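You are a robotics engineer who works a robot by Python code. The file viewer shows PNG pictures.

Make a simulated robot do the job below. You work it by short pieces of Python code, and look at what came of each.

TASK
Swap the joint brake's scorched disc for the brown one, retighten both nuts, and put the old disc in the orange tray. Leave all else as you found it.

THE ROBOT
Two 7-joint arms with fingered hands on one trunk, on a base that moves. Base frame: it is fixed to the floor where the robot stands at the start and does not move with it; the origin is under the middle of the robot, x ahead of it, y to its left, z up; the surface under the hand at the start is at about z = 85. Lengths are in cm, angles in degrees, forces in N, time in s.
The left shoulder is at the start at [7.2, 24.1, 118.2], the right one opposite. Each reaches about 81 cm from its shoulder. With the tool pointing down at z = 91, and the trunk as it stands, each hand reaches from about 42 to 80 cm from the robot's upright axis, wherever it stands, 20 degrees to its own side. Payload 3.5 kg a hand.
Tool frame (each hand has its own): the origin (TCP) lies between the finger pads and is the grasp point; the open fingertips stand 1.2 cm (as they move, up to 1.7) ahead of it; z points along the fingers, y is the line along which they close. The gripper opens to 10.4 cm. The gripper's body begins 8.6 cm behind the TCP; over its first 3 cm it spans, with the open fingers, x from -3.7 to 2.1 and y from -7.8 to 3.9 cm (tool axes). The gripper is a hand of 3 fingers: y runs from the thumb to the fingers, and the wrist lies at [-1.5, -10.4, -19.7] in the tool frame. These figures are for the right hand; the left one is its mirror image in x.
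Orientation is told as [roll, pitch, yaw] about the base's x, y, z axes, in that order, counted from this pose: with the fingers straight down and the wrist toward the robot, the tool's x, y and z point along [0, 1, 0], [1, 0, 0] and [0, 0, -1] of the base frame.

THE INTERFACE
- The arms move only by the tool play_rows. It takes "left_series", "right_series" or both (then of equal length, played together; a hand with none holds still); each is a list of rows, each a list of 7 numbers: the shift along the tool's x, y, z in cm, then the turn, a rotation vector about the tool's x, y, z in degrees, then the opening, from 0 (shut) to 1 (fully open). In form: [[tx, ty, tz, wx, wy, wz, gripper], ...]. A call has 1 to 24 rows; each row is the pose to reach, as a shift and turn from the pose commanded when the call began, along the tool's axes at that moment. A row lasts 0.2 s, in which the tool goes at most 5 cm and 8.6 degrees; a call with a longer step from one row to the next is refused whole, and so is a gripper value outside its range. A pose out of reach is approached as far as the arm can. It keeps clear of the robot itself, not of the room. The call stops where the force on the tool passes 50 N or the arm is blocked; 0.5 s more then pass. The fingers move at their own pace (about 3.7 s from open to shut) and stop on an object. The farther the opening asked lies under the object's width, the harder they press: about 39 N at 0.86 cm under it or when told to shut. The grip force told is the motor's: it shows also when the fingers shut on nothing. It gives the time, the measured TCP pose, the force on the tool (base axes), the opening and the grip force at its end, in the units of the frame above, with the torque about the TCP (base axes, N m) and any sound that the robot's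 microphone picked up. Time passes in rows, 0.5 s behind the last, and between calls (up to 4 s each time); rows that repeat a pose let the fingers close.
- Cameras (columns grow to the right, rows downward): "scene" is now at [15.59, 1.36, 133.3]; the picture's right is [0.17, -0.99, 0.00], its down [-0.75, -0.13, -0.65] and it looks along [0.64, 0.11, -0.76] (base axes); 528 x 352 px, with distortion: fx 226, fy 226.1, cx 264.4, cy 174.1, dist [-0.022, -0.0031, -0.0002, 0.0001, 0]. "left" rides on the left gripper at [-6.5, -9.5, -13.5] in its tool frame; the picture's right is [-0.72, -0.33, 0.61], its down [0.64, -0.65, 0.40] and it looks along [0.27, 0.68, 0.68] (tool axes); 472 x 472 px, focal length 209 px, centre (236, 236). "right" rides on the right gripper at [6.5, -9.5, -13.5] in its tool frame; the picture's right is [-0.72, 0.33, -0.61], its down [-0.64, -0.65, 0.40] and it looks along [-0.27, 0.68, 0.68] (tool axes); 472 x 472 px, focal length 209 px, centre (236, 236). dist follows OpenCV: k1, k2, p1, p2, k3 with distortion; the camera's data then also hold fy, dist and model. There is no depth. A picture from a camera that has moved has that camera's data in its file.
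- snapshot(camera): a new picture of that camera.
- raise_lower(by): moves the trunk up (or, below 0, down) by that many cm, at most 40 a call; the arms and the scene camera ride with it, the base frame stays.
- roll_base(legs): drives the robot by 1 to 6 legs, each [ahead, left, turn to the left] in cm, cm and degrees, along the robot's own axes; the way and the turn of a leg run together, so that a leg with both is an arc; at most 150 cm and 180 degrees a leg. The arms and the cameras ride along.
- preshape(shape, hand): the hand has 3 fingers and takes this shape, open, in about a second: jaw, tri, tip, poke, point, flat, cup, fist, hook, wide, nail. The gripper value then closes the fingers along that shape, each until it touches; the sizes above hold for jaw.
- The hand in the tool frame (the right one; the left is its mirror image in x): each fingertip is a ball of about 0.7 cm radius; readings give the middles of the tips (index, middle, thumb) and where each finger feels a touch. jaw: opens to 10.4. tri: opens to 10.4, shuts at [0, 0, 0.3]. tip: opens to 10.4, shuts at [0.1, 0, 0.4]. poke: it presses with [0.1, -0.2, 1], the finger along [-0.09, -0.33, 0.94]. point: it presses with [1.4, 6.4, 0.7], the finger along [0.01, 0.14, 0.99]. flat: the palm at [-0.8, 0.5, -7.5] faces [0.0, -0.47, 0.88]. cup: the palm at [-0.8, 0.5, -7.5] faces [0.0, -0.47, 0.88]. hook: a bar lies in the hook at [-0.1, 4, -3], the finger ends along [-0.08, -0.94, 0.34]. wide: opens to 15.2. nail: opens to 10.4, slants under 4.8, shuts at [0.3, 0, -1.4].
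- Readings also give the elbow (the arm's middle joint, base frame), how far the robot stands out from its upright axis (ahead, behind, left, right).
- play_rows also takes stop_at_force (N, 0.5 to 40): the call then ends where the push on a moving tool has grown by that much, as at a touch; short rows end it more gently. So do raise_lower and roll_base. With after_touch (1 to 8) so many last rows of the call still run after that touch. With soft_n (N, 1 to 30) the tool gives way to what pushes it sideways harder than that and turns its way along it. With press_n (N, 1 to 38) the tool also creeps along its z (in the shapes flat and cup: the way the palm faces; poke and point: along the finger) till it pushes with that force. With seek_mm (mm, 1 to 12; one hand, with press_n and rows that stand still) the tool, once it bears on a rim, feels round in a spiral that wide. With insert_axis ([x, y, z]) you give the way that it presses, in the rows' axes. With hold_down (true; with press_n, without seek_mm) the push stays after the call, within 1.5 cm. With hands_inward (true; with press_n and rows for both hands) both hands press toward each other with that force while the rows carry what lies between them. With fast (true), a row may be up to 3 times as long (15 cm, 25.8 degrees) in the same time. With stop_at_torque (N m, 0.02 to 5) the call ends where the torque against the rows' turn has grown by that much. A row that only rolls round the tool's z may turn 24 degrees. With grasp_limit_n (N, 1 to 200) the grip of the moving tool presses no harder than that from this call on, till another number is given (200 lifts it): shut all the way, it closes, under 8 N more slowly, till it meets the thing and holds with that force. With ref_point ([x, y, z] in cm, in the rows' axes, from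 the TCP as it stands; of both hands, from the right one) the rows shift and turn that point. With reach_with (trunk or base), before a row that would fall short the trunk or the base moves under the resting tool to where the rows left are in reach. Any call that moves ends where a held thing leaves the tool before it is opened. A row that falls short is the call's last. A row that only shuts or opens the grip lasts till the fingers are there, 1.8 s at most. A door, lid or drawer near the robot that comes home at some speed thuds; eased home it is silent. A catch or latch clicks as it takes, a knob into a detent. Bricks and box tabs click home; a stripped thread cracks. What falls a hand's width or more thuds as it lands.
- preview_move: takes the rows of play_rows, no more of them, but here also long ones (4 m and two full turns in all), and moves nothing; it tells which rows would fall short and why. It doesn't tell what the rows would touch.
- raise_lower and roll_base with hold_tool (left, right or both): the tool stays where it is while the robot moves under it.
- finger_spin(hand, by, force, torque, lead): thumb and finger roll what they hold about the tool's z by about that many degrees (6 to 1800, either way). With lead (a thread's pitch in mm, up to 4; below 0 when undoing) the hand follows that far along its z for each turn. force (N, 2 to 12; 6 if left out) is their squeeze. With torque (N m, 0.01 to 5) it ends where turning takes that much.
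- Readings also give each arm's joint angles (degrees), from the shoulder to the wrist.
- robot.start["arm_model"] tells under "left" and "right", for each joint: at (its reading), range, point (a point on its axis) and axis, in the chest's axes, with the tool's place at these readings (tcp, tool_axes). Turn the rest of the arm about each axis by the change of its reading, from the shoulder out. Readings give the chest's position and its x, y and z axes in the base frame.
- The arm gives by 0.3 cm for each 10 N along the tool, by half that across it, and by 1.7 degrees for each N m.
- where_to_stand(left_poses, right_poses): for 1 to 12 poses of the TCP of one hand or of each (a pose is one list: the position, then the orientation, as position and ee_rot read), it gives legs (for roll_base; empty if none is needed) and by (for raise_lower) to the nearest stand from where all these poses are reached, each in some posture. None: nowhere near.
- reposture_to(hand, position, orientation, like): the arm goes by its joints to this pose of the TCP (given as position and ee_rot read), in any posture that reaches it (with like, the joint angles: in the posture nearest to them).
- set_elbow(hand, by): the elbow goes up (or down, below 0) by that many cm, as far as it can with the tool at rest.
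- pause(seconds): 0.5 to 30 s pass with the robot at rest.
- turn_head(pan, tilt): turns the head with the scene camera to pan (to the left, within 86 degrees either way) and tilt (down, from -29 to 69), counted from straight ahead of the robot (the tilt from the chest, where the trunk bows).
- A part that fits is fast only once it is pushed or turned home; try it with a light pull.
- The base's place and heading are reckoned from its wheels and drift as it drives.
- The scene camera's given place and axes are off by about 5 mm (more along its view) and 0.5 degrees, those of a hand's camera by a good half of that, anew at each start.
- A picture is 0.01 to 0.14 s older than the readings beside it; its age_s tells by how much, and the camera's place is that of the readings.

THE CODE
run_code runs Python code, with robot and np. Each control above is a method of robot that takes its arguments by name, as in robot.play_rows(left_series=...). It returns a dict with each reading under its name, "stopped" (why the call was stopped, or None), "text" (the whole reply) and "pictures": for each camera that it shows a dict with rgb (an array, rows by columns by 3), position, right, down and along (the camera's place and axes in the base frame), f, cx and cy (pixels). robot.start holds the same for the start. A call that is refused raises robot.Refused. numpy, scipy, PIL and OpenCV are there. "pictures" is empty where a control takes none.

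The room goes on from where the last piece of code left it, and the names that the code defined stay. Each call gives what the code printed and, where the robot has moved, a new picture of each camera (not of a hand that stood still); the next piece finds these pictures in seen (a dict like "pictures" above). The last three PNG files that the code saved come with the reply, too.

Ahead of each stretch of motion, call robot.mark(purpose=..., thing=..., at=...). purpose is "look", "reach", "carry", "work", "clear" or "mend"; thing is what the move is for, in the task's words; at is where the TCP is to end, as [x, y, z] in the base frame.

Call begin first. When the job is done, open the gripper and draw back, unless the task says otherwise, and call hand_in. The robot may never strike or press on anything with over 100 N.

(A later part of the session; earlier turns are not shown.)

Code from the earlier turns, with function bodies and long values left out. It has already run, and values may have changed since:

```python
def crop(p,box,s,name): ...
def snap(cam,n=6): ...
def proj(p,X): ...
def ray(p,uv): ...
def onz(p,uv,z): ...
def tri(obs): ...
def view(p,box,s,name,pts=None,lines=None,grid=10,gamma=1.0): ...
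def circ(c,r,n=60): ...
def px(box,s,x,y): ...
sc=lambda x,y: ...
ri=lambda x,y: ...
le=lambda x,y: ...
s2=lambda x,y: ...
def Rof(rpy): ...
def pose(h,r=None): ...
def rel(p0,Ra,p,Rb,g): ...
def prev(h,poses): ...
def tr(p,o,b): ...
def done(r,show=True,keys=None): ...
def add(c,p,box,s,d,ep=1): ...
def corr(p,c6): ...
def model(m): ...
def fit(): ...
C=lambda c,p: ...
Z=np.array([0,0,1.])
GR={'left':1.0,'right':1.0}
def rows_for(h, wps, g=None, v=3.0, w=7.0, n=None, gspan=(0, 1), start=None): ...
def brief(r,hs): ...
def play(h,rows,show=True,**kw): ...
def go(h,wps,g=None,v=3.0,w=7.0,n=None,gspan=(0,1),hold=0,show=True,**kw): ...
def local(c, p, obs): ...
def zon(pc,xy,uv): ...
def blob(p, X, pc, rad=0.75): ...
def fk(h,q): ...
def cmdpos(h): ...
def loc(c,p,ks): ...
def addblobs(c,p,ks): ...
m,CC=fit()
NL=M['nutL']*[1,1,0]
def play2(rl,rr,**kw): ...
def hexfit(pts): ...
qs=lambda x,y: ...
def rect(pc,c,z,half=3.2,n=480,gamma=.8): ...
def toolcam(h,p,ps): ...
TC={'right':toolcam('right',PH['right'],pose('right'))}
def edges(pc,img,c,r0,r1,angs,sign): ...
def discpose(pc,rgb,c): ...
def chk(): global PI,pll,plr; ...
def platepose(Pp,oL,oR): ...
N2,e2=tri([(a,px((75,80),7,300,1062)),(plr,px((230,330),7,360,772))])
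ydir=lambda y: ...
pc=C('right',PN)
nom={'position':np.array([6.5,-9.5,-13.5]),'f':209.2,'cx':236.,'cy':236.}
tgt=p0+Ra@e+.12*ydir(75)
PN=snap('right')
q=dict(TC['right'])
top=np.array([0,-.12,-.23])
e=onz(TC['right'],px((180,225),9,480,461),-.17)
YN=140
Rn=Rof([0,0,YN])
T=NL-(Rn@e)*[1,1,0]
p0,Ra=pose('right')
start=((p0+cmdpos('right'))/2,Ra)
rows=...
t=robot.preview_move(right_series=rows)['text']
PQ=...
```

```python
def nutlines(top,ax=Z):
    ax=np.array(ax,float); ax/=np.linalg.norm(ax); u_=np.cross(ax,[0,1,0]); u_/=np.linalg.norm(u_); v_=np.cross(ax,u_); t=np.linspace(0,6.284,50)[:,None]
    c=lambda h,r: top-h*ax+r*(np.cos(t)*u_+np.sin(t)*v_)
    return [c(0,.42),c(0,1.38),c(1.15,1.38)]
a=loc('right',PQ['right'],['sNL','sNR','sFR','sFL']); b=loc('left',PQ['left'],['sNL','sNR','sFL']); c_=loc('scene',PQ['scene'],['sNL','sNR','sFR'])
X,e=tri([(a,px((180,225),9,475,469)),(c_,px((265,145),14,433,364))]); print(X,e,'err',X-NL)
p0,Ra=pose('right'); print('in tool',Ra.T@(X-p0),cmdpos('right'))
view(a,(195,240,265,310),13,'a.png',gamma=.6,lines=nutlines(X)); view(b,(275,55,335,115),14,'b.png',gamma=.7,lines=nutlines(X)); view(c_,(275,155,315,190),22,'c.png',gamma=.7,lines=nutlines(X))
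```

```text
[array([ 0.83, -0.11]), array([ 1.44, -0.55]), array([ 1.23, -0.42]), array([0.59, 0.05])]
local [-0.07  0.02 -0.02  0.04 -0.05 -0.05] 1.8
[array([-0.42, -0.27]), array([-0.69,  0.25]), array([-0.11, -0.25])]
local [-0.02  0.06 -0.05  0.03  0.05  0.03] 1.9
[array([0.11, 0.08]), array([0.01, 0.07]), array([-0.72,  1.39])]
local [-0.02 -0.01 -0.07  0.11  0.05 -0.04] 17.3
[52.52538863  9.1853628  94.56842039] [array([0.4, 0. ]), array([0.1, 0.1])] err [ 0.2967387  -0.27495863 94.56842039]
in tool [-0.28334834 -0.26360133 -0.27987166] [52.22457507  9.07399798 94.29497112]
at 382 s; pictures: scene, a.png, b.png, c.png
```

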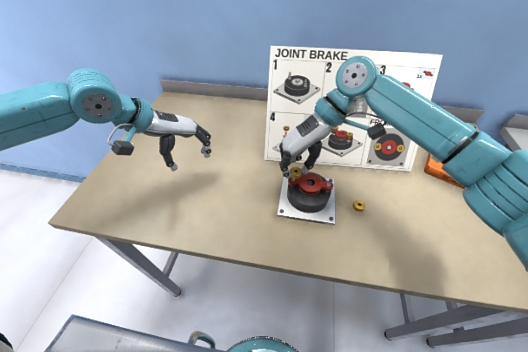

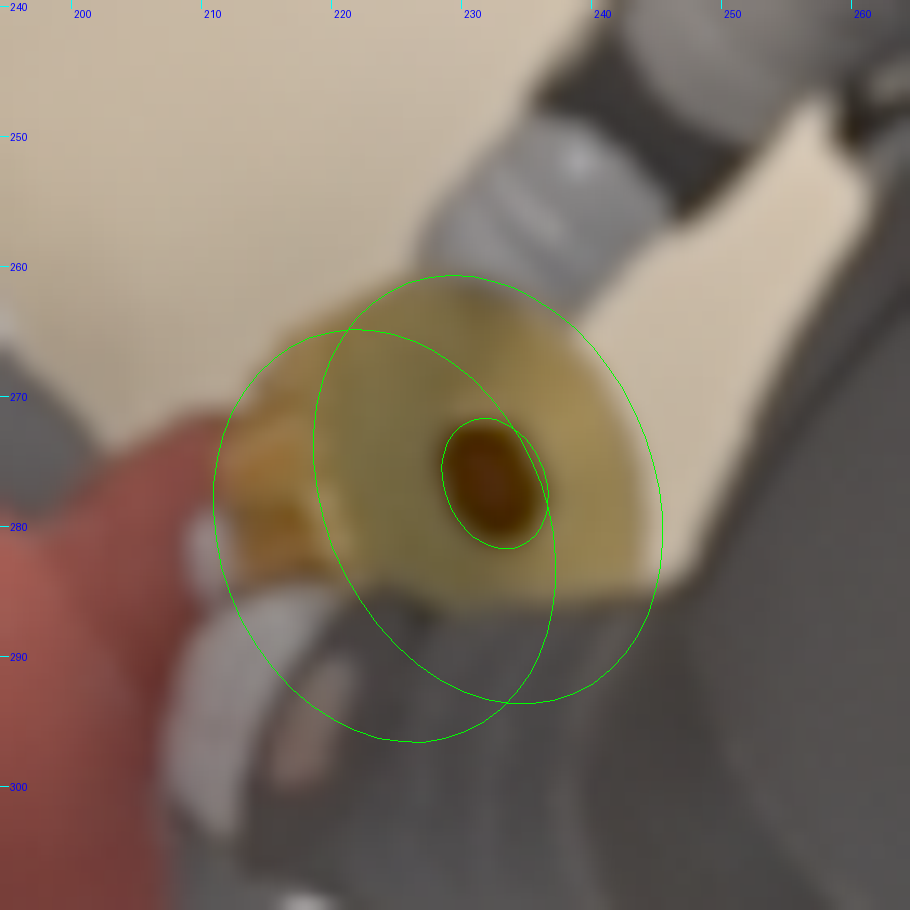

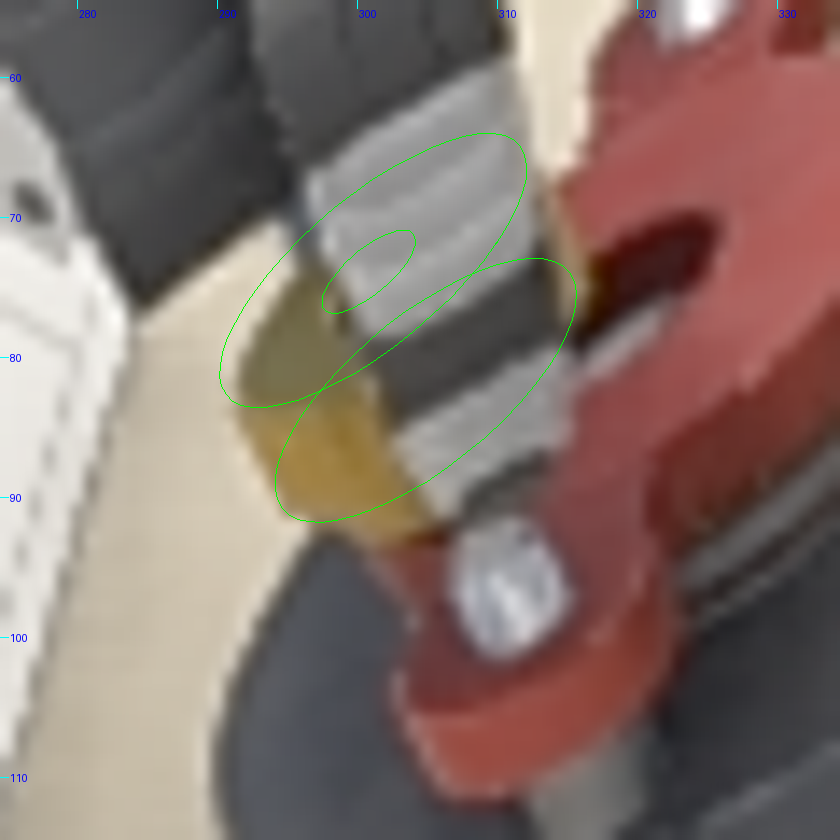

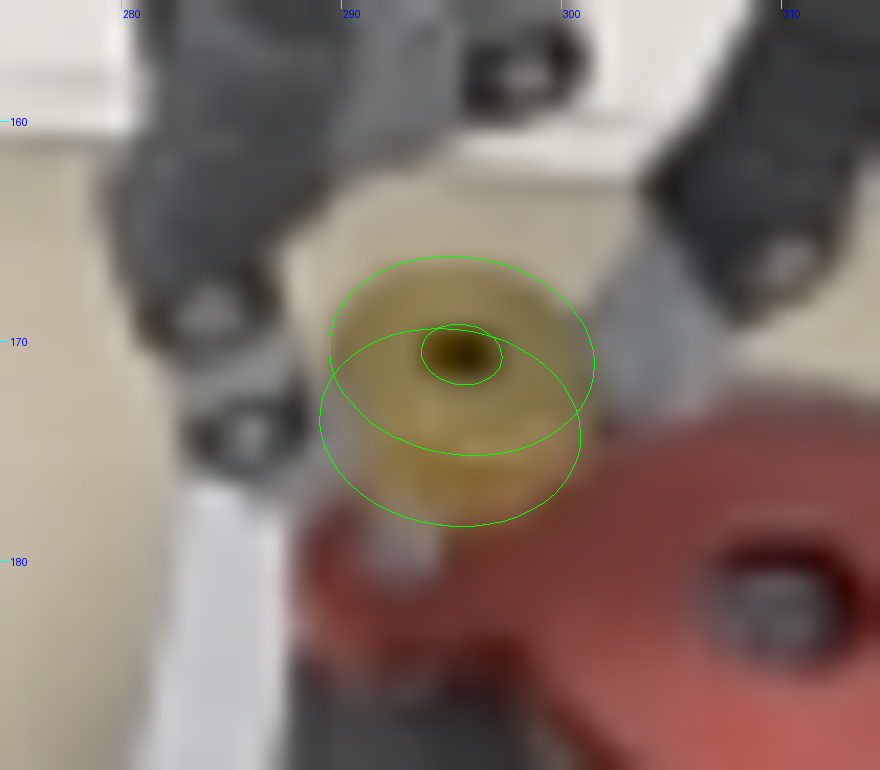

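```python
def darkc(p,u,rad):
    g=p['rgb'][:,:,1]; u=np.array(u,float)
    for _ in range(4):
        ys,xs=np.mgrid[0:g.shape[0],0:g.shape[1]]; mk=(xs-u[0])**2+(ys-u[1])**2<rad**2
        v=g[mk]; hi=np.percentile(v,70); lo=v.min(); w=np.clip((hi-v)/(hi-lo)-.3,0,.5)
        u=np.array([(xs[mk]*w).sum(),(ys[mk]*w).sum()])/w.sum()
    return u
def nutchk(S,kr,ks=('sNL','sNR'),off=(-.2,-.15,-.28),kl=('sNL','sNR','sFL')):
    global PQ,a,b,c_,X
    PQ={c:snap(c) for c in('right','left','scene')}
    a=loc('right',PQ['right'],kr); b=loc('left',PQ['left'],kl); c_=loc('scene',PQ['scene'],ks)
    p0,Ra=pose('right'); X0=p0+Ra@off
    X,e=tri([(a,darkc(PQ['right'],proj(a,X0)[0],8)),(c_,darkc(PQ['scene'],proj(c_,X0)[0],3))]); print('nut',X.round(2),e,'err',(X-S).round(2),'in tool',(Ra.T@(X-p0)).round(2))
    for q,n,h,s in((a,'a.png',38,11),(b,'b.png',30,14),(c_,'c.png',20,20)):
        u=proj(q,X-.8*Z)[0].astype(int); view(q,(u[0]-h,u[1]-h,u[0]+h,u[1]+h),s,n,gamma=.65,lines=nutlines(X)+[[S+91.2*Z,S+95*Z]])
p0,Ra=pose('right'); d=Ra.T@np.array([-.24,.27,0])
r=play('right',[[float(d[0]*k),float(d[1]*k),z,0,0,0,.13] for k,z in ((.6,.2),(1,.45))])
nutchk(NL,['sNL','sNR','sFR','sFL'])
```

```text
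time: 383.2
right_position: [51.99, 9.44, 93.82]
right_ee_rot: [0.2, 0.0, 139.5]
right_ft_force: [0.9, -0.2, 0.1]
right_moment: [0.01, 0.01, -0.03]
right_opening: 2.4
right_finger_force: 10.2
right_shape: tip
right_fingertips: [[0.06, 1.78, 0.4], [-0.86, -0.2, -5.92], [0.05, -1.97, 0.31]]
right_touch: [[0.01, 1.43, 0.41], -, [0.0, -1.39, 0.26]]
right_joint angles: [81.1, 12.1, -70.2, 67.5, 101.9, -82.2, -65.4]
right_elbow: [50.8, -22.04, 110.93]
right joints allow a turn about the tool's z of: [230.0, -50.0]
--
[array([-0.82, -0.48]), array([-1.53, -0.87]), array([-1.41, -0.37]), array([-0.95, -0.26])]
local [ 0.05  0.05  0.02  0.    0.07 -0.07] 1.5
[array([-0.43, -0.21]), array([-0.51,  0.32]), array([-0.13, -0.2 ])]
local [-0.01  0.05 -0.04  0.03  0.05 -0.  ] 1.4
[array([0.1 , 0.04]), array([0., 0.])]
local [-0.   -0.   -0.    0.   -0.01  0.  ] 0.1
nut [52.2   9.6  93.94] [array([-0.2, -0. ]), array([-0. , -0.1])] err [-2.000e-02  1.400e-01  9.394e+01] in tool [-0.26 -0.06 -0.12]
at 383 s; pictures: scene, right, a.png, b.png, c.png
```

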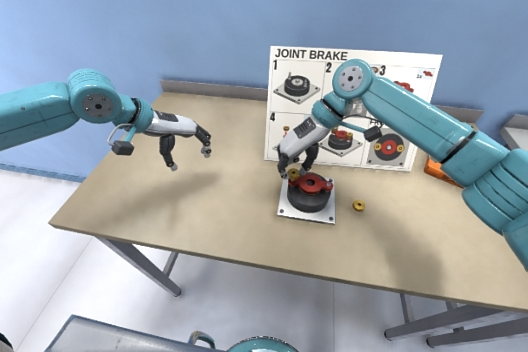

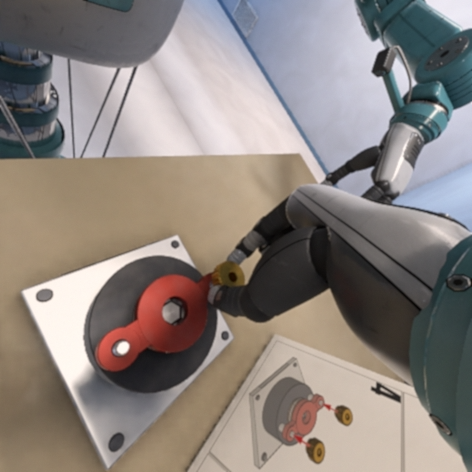

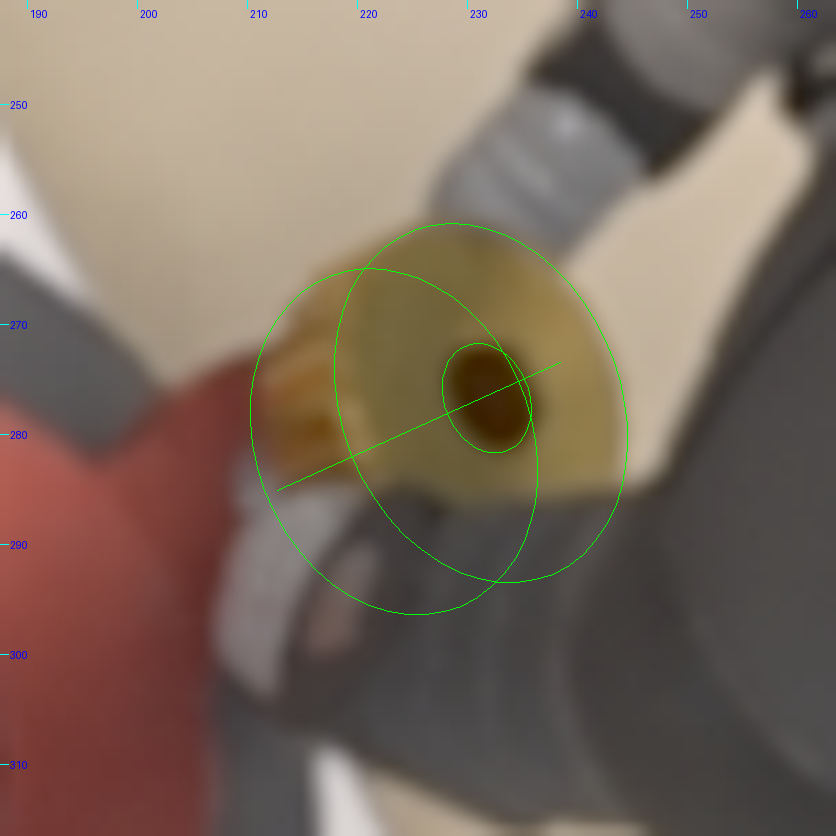

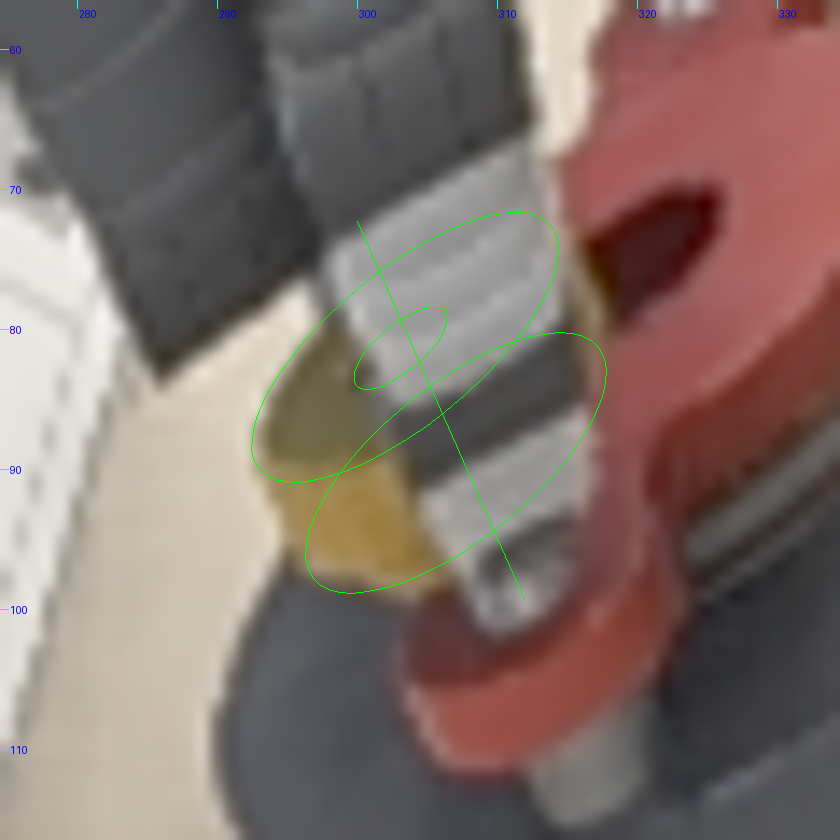

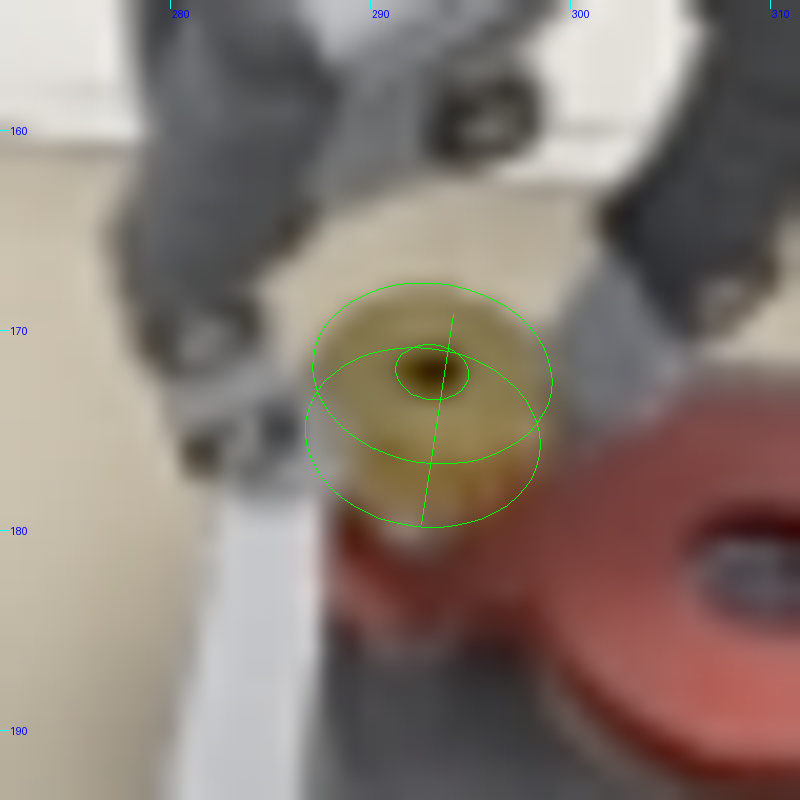

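```python
p0,Ra=pose('right'); d=Ra.T@np.array([0,-.10,0])
r=play('right',[[float(d[0]),float(d[1]),float(z),0,0,0,.13] for z in np.arange(.05,1.0,.13)],stop_at_force=2)
nutchk(NL,['sNL','sNR','sFR','sFL'])
```

```text
time: 385.1
right_position: [51.96, 9.32, 93.22]
right_ee_rot: [0.2, -0.1, 139.5]
right_ft_force: [0.5, 0.9, -1.0]
right_moment: [0.01, 0.03, 0.02]
right_opening: 2.36
right_finger_force: 10.8
right_shape: tip
right_fingertips: [[0.06, 1.78, 0.4], [-0.86, -0.2, -5.92], [-0.03, -1.87, 0.35]]
right_touch: [[-0.17, 1.36, 0.38], -, [-0.11, -1.38, 0.28]]
right_joint angles: [80.4, 12.3, -70.2, 67.7, 101.5, -81.9, -65.8]
right_elbow: [50.98, -22.71, 110.62]
right joints allow a turn about the tool's z of: [230.0, -50.0]
stopped in row 7 (right hand): the force on the tool changed by as much as was asked; the commanded pose now lies on the row's line, as far along as the tool got
--
[array([0.58, 0.4 ]), array([0.42, 0.66]), array([0.77, 1.83]), array([0.72, 0.92])]
local [-0.08 -0.02  0.06  0.08 -0.02  0.  ] 2.4
[array([-0.52, -0.16]), array([-0.58,  0.36]), array([-0.15, -0.23])]
local [-0.01  0.05 -0.05  0.02  0.05 -0.01] 1.6
[array([0.09, 0.05]), array([0.01, 0.04])]
local [-0.   -0.   -0.    0.01 -0.01  0.  ] 0.1
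nut [52.24  9.43 93.37] [array([-0.2, -0. ]), array([-0. , -0.1])] err [ 1.000e-02 -3.000e-02  9.337e+01] in tool [-0.27 -0.14 -0.16]
at 385 s; pictures: scene, right, a.png, b.png, c.png
```

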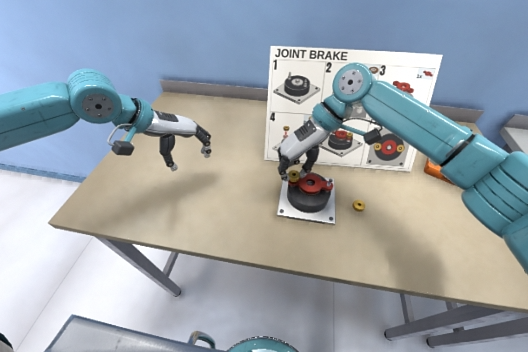

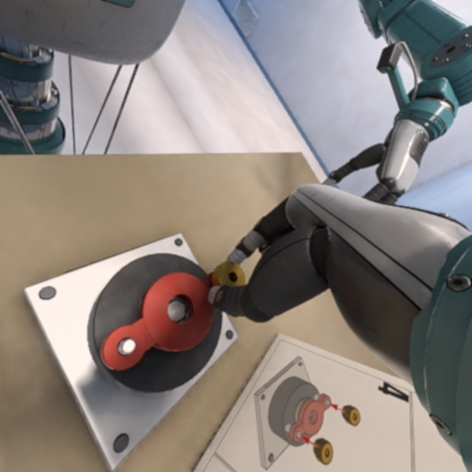

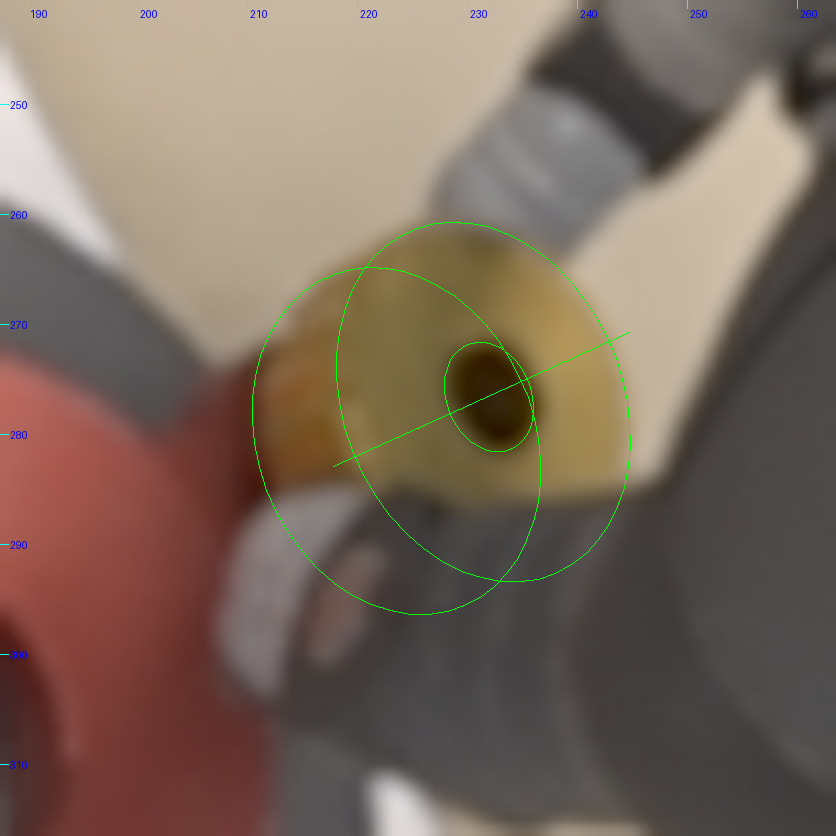

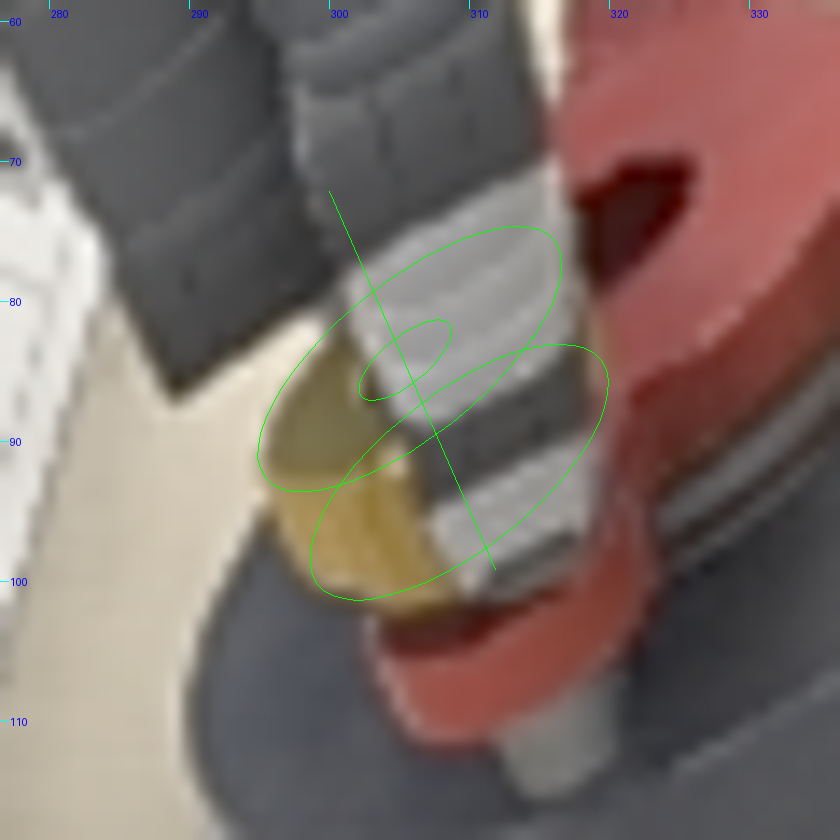

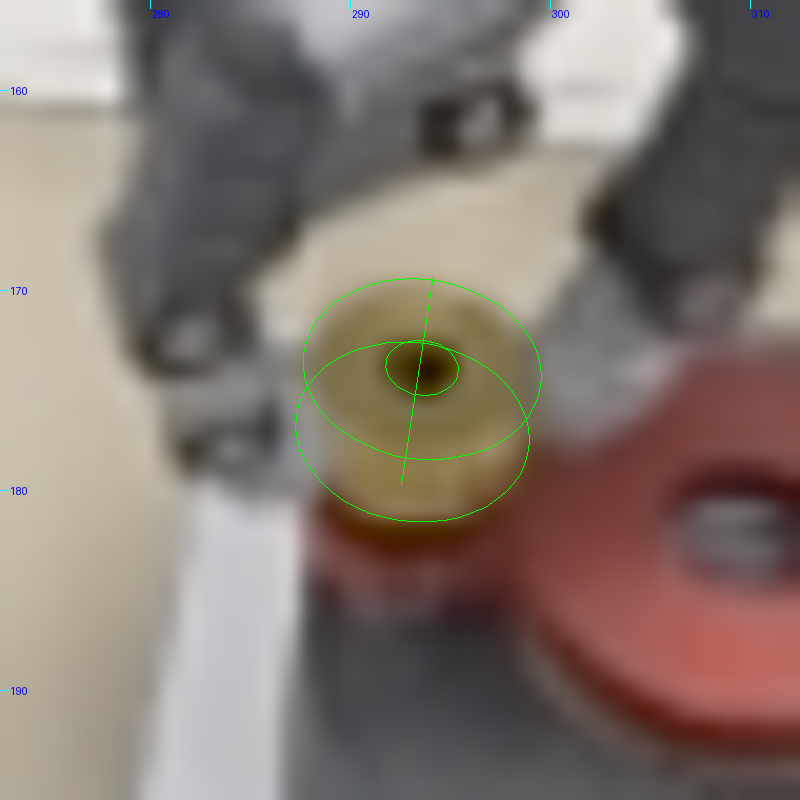

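```python
robot.mark(purpose='work',thing='left nut (screw on and tighten)',at=list(NL+92.6*Z))
p0,Ra=pose('right'); cm=cmdpos('right'); ref=Ra.T@((NL-cm)*[1,1,0]); print(ref, Ra.T@((NL-p0)*[1,1,0]))
ref=[float((ref[0]-.27)/2),float((ref[1]-.13)/2),0.]
rows=[[0,0,0,0,0,8.*k,.13] for k in range(1,21)]
t=robot.preview_move(right_series=rows)['text']; print(t)
if 'every row' in t:
    r=play('right',rows,ref_point=ref,press_n=2,stop_at_torque=0.15)
    PR={c:snap(c) for c in('right','left','scene')}
    pc=C('right',PR['right']); view(pc,(160,215,300,355),7,'a.png',gamma=.7,lines=nutlines(NL+93.3*Z))
```

```text
[-0.36482629 -0.05897018 -0.00137641] [-0.28117302 -0.11315136 -0.00117897]
every row is in reach
right fingertips at the last pose, as now bent (base frame): [[53.7, 8.7, 92.8], [51.5, 8.5, 99.1], [50.2, 9.9, 92.9]]
time: 389.5
right_position: [52.44, 9.73, 92.91]
right_ee_rot: [0.2, 0.0, -20.0]
right_ft_force: [-3.1, -1.2, 0.0]
right_moment: [0.01, 0.01, 0.04]
right_opening: 2.61
right_finger_force: 10.4
right_shape: tip
right_fingertips: [[-0.03, 1.82, 0.33], [-0.86, -0.2, -5.92], [-0.07, -2.0, 0.22]]
right_touch: [[-0.04, 1.25, 0.25], -, [-0.07, -1.47, 0.26]]
right_joint angles: [82.6, -1.3, -83.3, 85.3, 41.9, -116.4, 118.9]
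right_elbow: [47.65, -15.44, 110.75]
right joints allow a turn about the tool's z of: [60.0, -200.0]
--
at 390 s; pictures: scene, right, a.png
```

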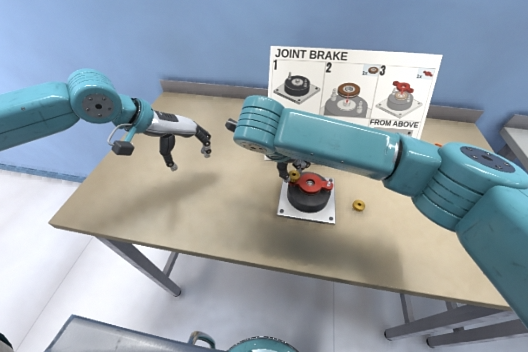

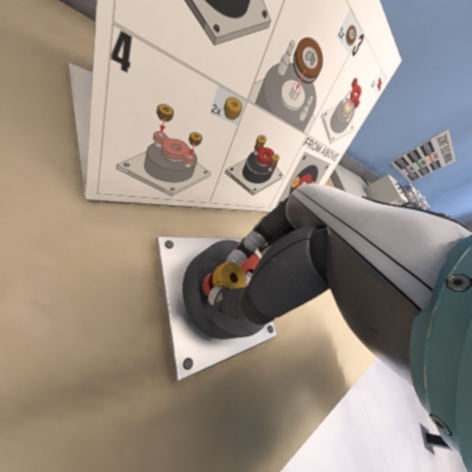

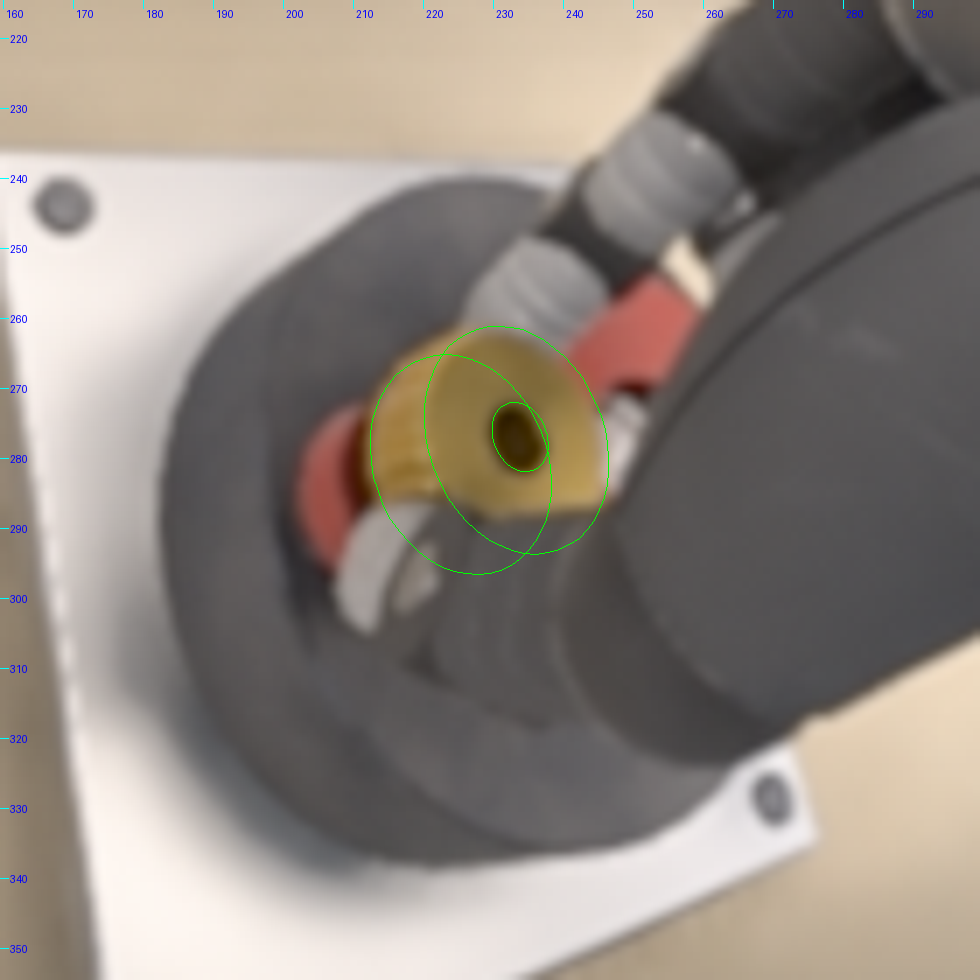

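```python
p0,Ra=pose('right'); cm=cmdpos('right'); print(cm)
d=[float(v) for v in Ra.T@(NL+93.05*Z-cm)]; print(d)
rows=[[0,0,0,0,0,0,.34],[*d,0,0,-6,.34]]+[[*d,0,0,-float(a_),.34] for a_ in (18,33,50,67,84,101,118,135,150,162,170)]
r=play('right',rows)
r=done(robot.finger_spin(hand='right',by=900,lead=1.25,torque=0.15),False); brief(r,['right']); tot=160+r['fingers rolled']
nutchk(NL,['sNL','sNR'],off=(0,0,-.28))
```

```text
[52.46134492  9.72530049 93.04517286]
[-0.32856639455085185, -0.1280335905040851, -0.005974089969679219]
time: 393.5
right_position: [52.18, 9.47, 93.0]
right_ee_rot: [0.2, -0.1, 150.1]
right_ft_force: [-0.1, 0.1, -0.5]
right_moment: [0.0, -0.01, 0.0]
right_opening: 3.64
right_finger_force: 0.0
right_shape: tip
right_fingertips: [[0.02, 2.35, 0.42], [-0.85, -0.38, -4.76], [0.08, -2.47, 0.35]]
right_joint angles: [88.3, 8.7, -83.8, 58.1, 115.9, -82.1, -80.9]
right_elbow: [50.79, -19.92, 113.84]
right joints allow a turn about the tool's z of: [230.0, -30.0]
--
time: 441.6
right_position: [52.23, 9.51, 92.73]
right_ee_rot: [0.3, 0.2, 149.9]
right_ft_force: [0.6, -0.6, 1.0]
right_mean force: [-0.28, -0.11, -0.11]
right_moment: [0.01, 0.0, -0.03]
right_opening: 3.27
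right_finger_force: 0.0
right_shape: tip
right_fingertips: [[0.37, 2.25, 0.35], [-0.87, -0.32, -5.12], [-0.45, -2.28, 0.31]]
right_joint angles: [88.1, 8.5, -83.9, 57.8, 115.7, -81.9, -81.0]
right_elbow: [50.8, -20.16, 113.64]
fingers rolled: 897.0
strokes: 23
--
[array([0.36, 0.66]), array([0.73, 1.11])]
local [-0.03 -0.06 -0.02  0.03 -0.02  0.05] 0.7
[array([-0.5 , -0.21]), array([-0.63,  0.28]), array([-0.15, -0.25])]
local [-0.01  0.06 -0.05  0.02  0.05  0.01] 1.6
[array([0.13, 0.05]), array([0.05, 0.06])]
local [-0.01 -0.   -0.    0.01 -0.01 -0.  ] 0.1
nut [52.22  9.44 92.91] [array([-0.2, -0. ]), array([-0. , -0.1])] err [-1.000e-02 -2.000e-02  9.291e+01] in tool [ 0.07 -0.02 -0.18]
at 442 s; pictures: scene, right, a.png, b.png, c.png
```

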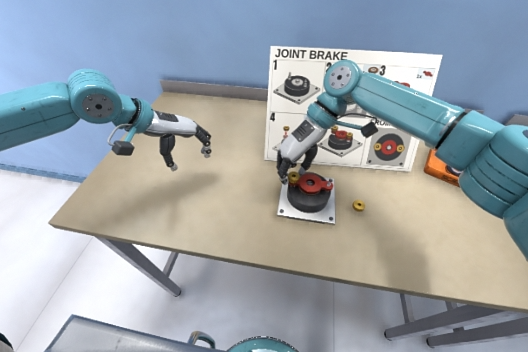

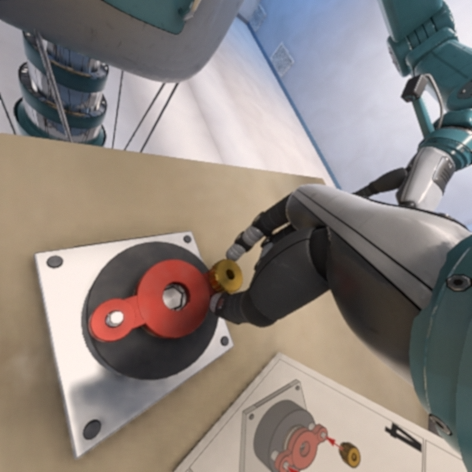

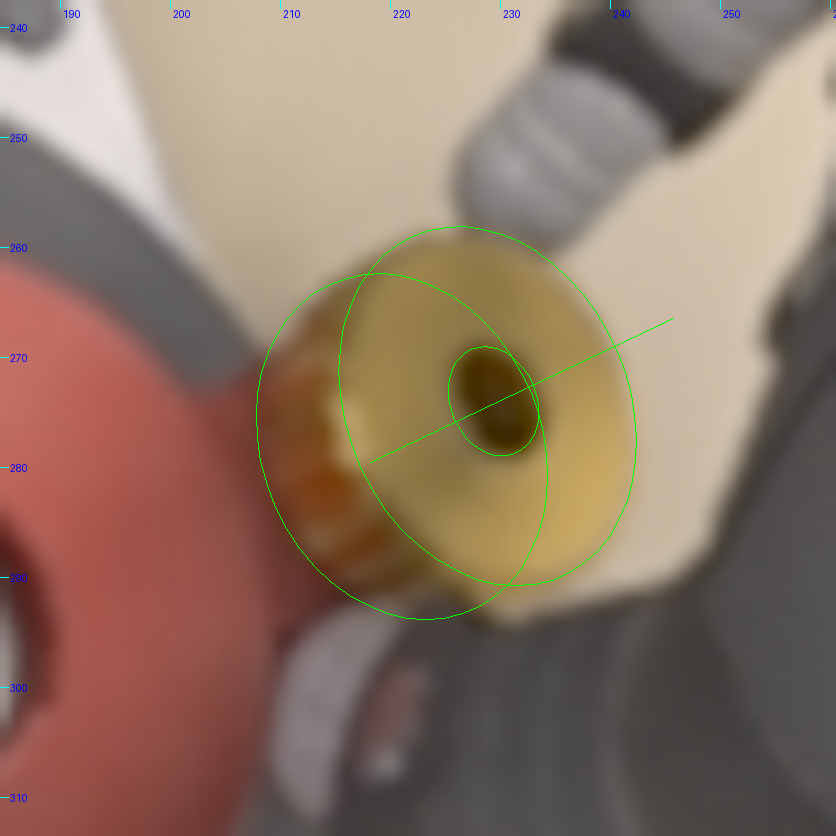

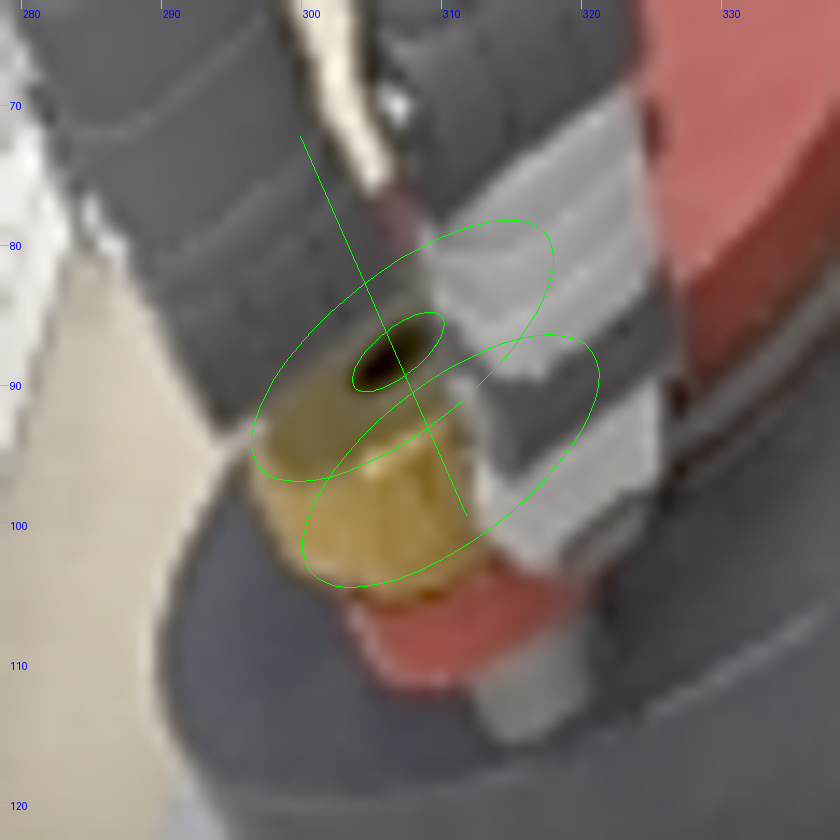

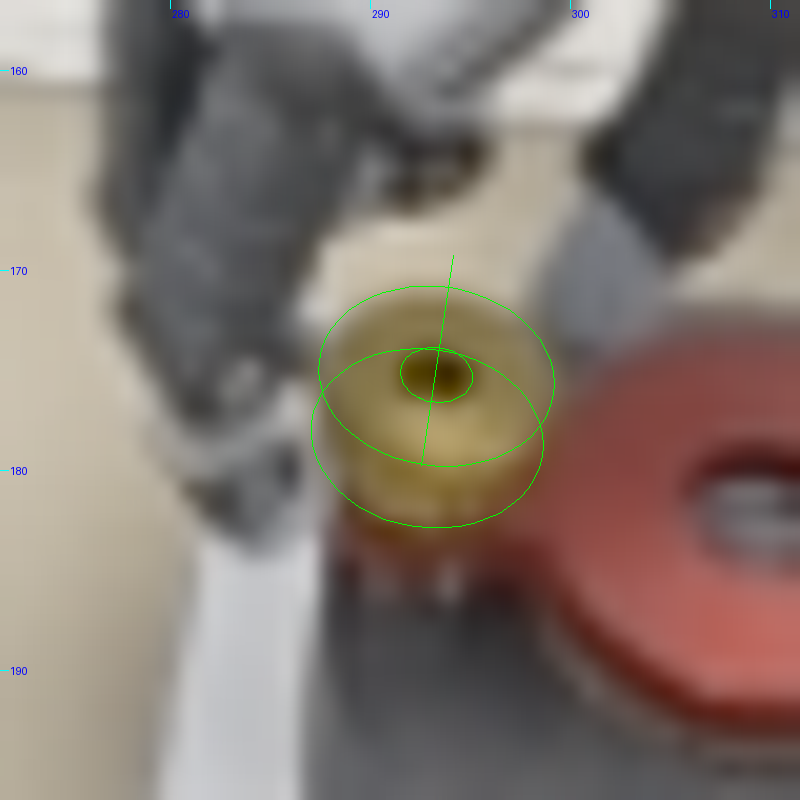

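```python
r=done(robot.finger_spin(hand='right',by=720,lead=1.25,torque=0.2,force=9),False); brief(r,['right']); tot+=r['fingers rolled']; print(tot)
nutchk(NL,['sNL','sNR'],off=(0,0,-.2))
```

```text
time: 465.6
right_position: [52.21, 9.58, 92.38]
right_ee_rot: [-0.6, 0.3, 143.2]
right_ft_force: [0.0, 1.0, 3.1]
right_mean force: [-0.09, 0.9, 2.44]
right_moment: [-0.02, -0.01, -0.01]
right_opening: 3.05
right_finger_force: 0.0
right_shape: tip
right_fingertips: [[0.12, 1.99, 0.4], [-0.78, -0.31, -5.93], [-0.41, -2.4, 0.29]]
right_touch: [-, -, [-0.16, -2.67, 1.05]]
right_joint angles: [85.0, 11.7, -79.6, 64.3, 109.6, -78.1, -72.2]
right_elbow: [51.13, -21.92, 112.26]
fingers rolled: 135.0
strokes: 5
stopped: the twist at the wrist rose to the torque asked for
--
1192.0
[array([0.14, 0.34]), array([0.24, 0.3 ])]
local [-0.01 -0.02 -0.01  0.03 -0.01 -0.01] 0.2
[array([-0.45, -0.17]), array([-0.64,  0.38]), array([-0.13, -0.24])]
local [-0.01  0.06 -0.05  0.03  0.06  0.  ] 1.9
[array([0.08, 0.08]), array([0.02, 0.05])]
local [-0.   -0.   -0.    0.01 -0.01  0.  ] 0.0
nut [52.24  9.45 92.87] [array([-0.3, -0.1]), array([-0.1, -0.1])] err [ 1.000e-02 -1.000e-02  9.287e+01] in tool [ 0.08 -0.11 -0.49]
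at 466 s; pictures: scene, right, a.png, b.png, c.png
```

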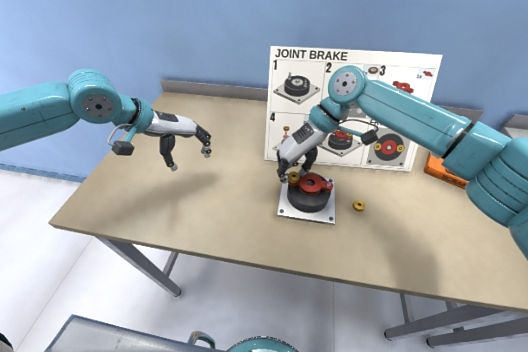

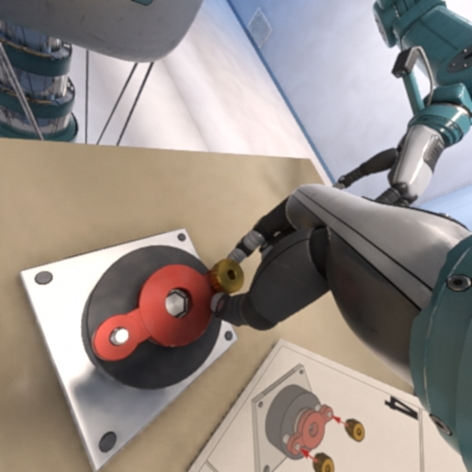

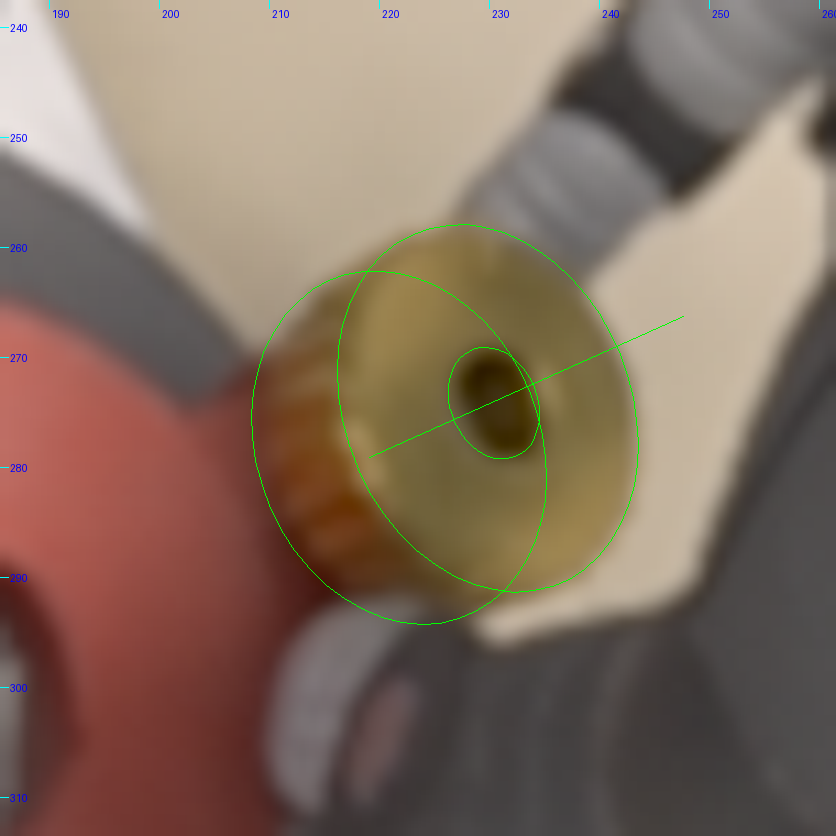

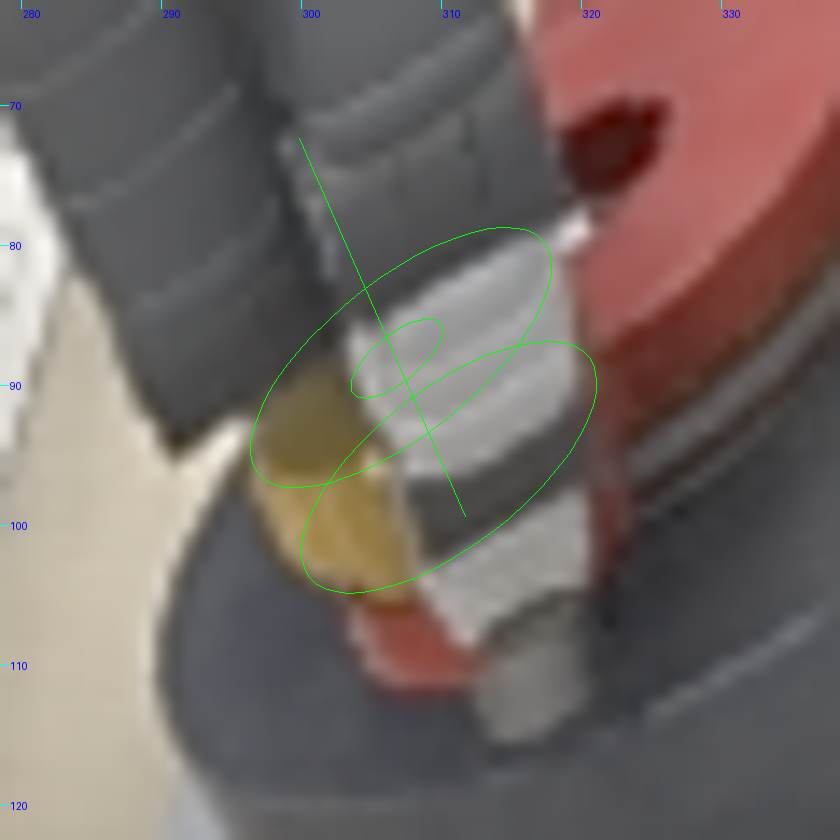

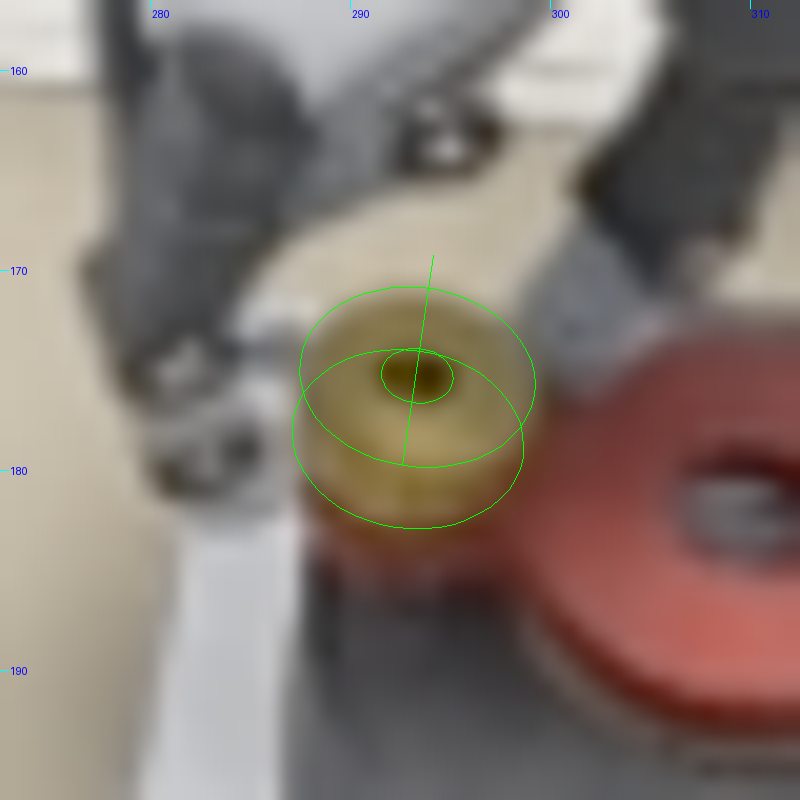

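```python
p0,Ra=pose('right'); cm=cmdpos('right'); print(cm)
d=[float(v) for v in Ra.T@(NL+92.66*Z+.08*Ra[:,1]-cm)]; print(d)
r=play('right',[[*d,0,0,0,.33],[*d,0,0,0,.13],[*d,0,0,0,.13],[*d,0,0,0,.13]],grasp_limit_n=20)
Pb=snap('right')
r=play('right',[[0,0,0,0,0,2.*k,.13] for k in range(1,21)],stop_at_torque=0.22,ref_point=[0,-.08,0])
Pc=snap('right')
view(Pb,(195,240,265,310),12,'a.png',gamma=.6); view(Pc,(195,240,265,310),12,'b.png',gamma=.6)
```

```text
[52.13539453  9.58488288 92.45238459]
[0.04170977580548596, -0.07037279414531755, -0.20727903563673392]
time: 467.3
right_position: [52.07, 9.53, 92.54]
right_ee_rot: [-0.5, 0.2, 142.8]
right_ft_force: [-1.1, -0.4, -0.4]
right_mean force: [-0.49, 0.97, 0.03]
right_moment: [0.05, 0.03, -0.12]
right_opening: 2.42
right_finger_force: 20.5
right_shape: tip
right_fingertips: [[1.07, 1.48, 0.37], [-0.87, -0.28, -5.57], [-0.03, -2.02, 0.27]]
right_touch: [[0.84, 1.07, 0.39], -, [-0.02, -1.5, 0.23]]
right_joint angles: [85.0, 11.9, -79.5, 64.7, 109.7, -78.1, -71.9]
right_elbow: [51.07, -21.86, 112.52]
right joints allow a turn about the tool's z of: [230.0, -40.0]
--
time: 468.2
right_position: [51.94, 9.26, 92.41]
right_ee_rot: [-0.1, 0.1, 142.8]
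right_ft_force: [0.7, 0.7, 1.3]
right_moment: [-0.02, 0.02, 0.13]
right_opening: 2.16
right_finger_force: 19.9
right_shape: tip
right_fingertips: [[0.46, 1.53, 0.51], [-0.97, -0.21, -5.73], [-0.19, -2.03, 0.29]]
right_touch: [[0.25, 1.19, 0.35], -, [-0.12, -1.41, 0.32]]
right_joint angles: [84.7, 12.4, -79.3, 65.6, 109.5, -78.0, -71.2]
right_elbow: [51.2, -22.03, 112.2]
right joints allow a turn about the tool's z of: [230.0, -40.0]
stopped in row 3 (right hand): the torque grew by the amount asked; the commanded pose is now the measured one
--
at 468 s; pictures: scene, right, a.png, b.png
```

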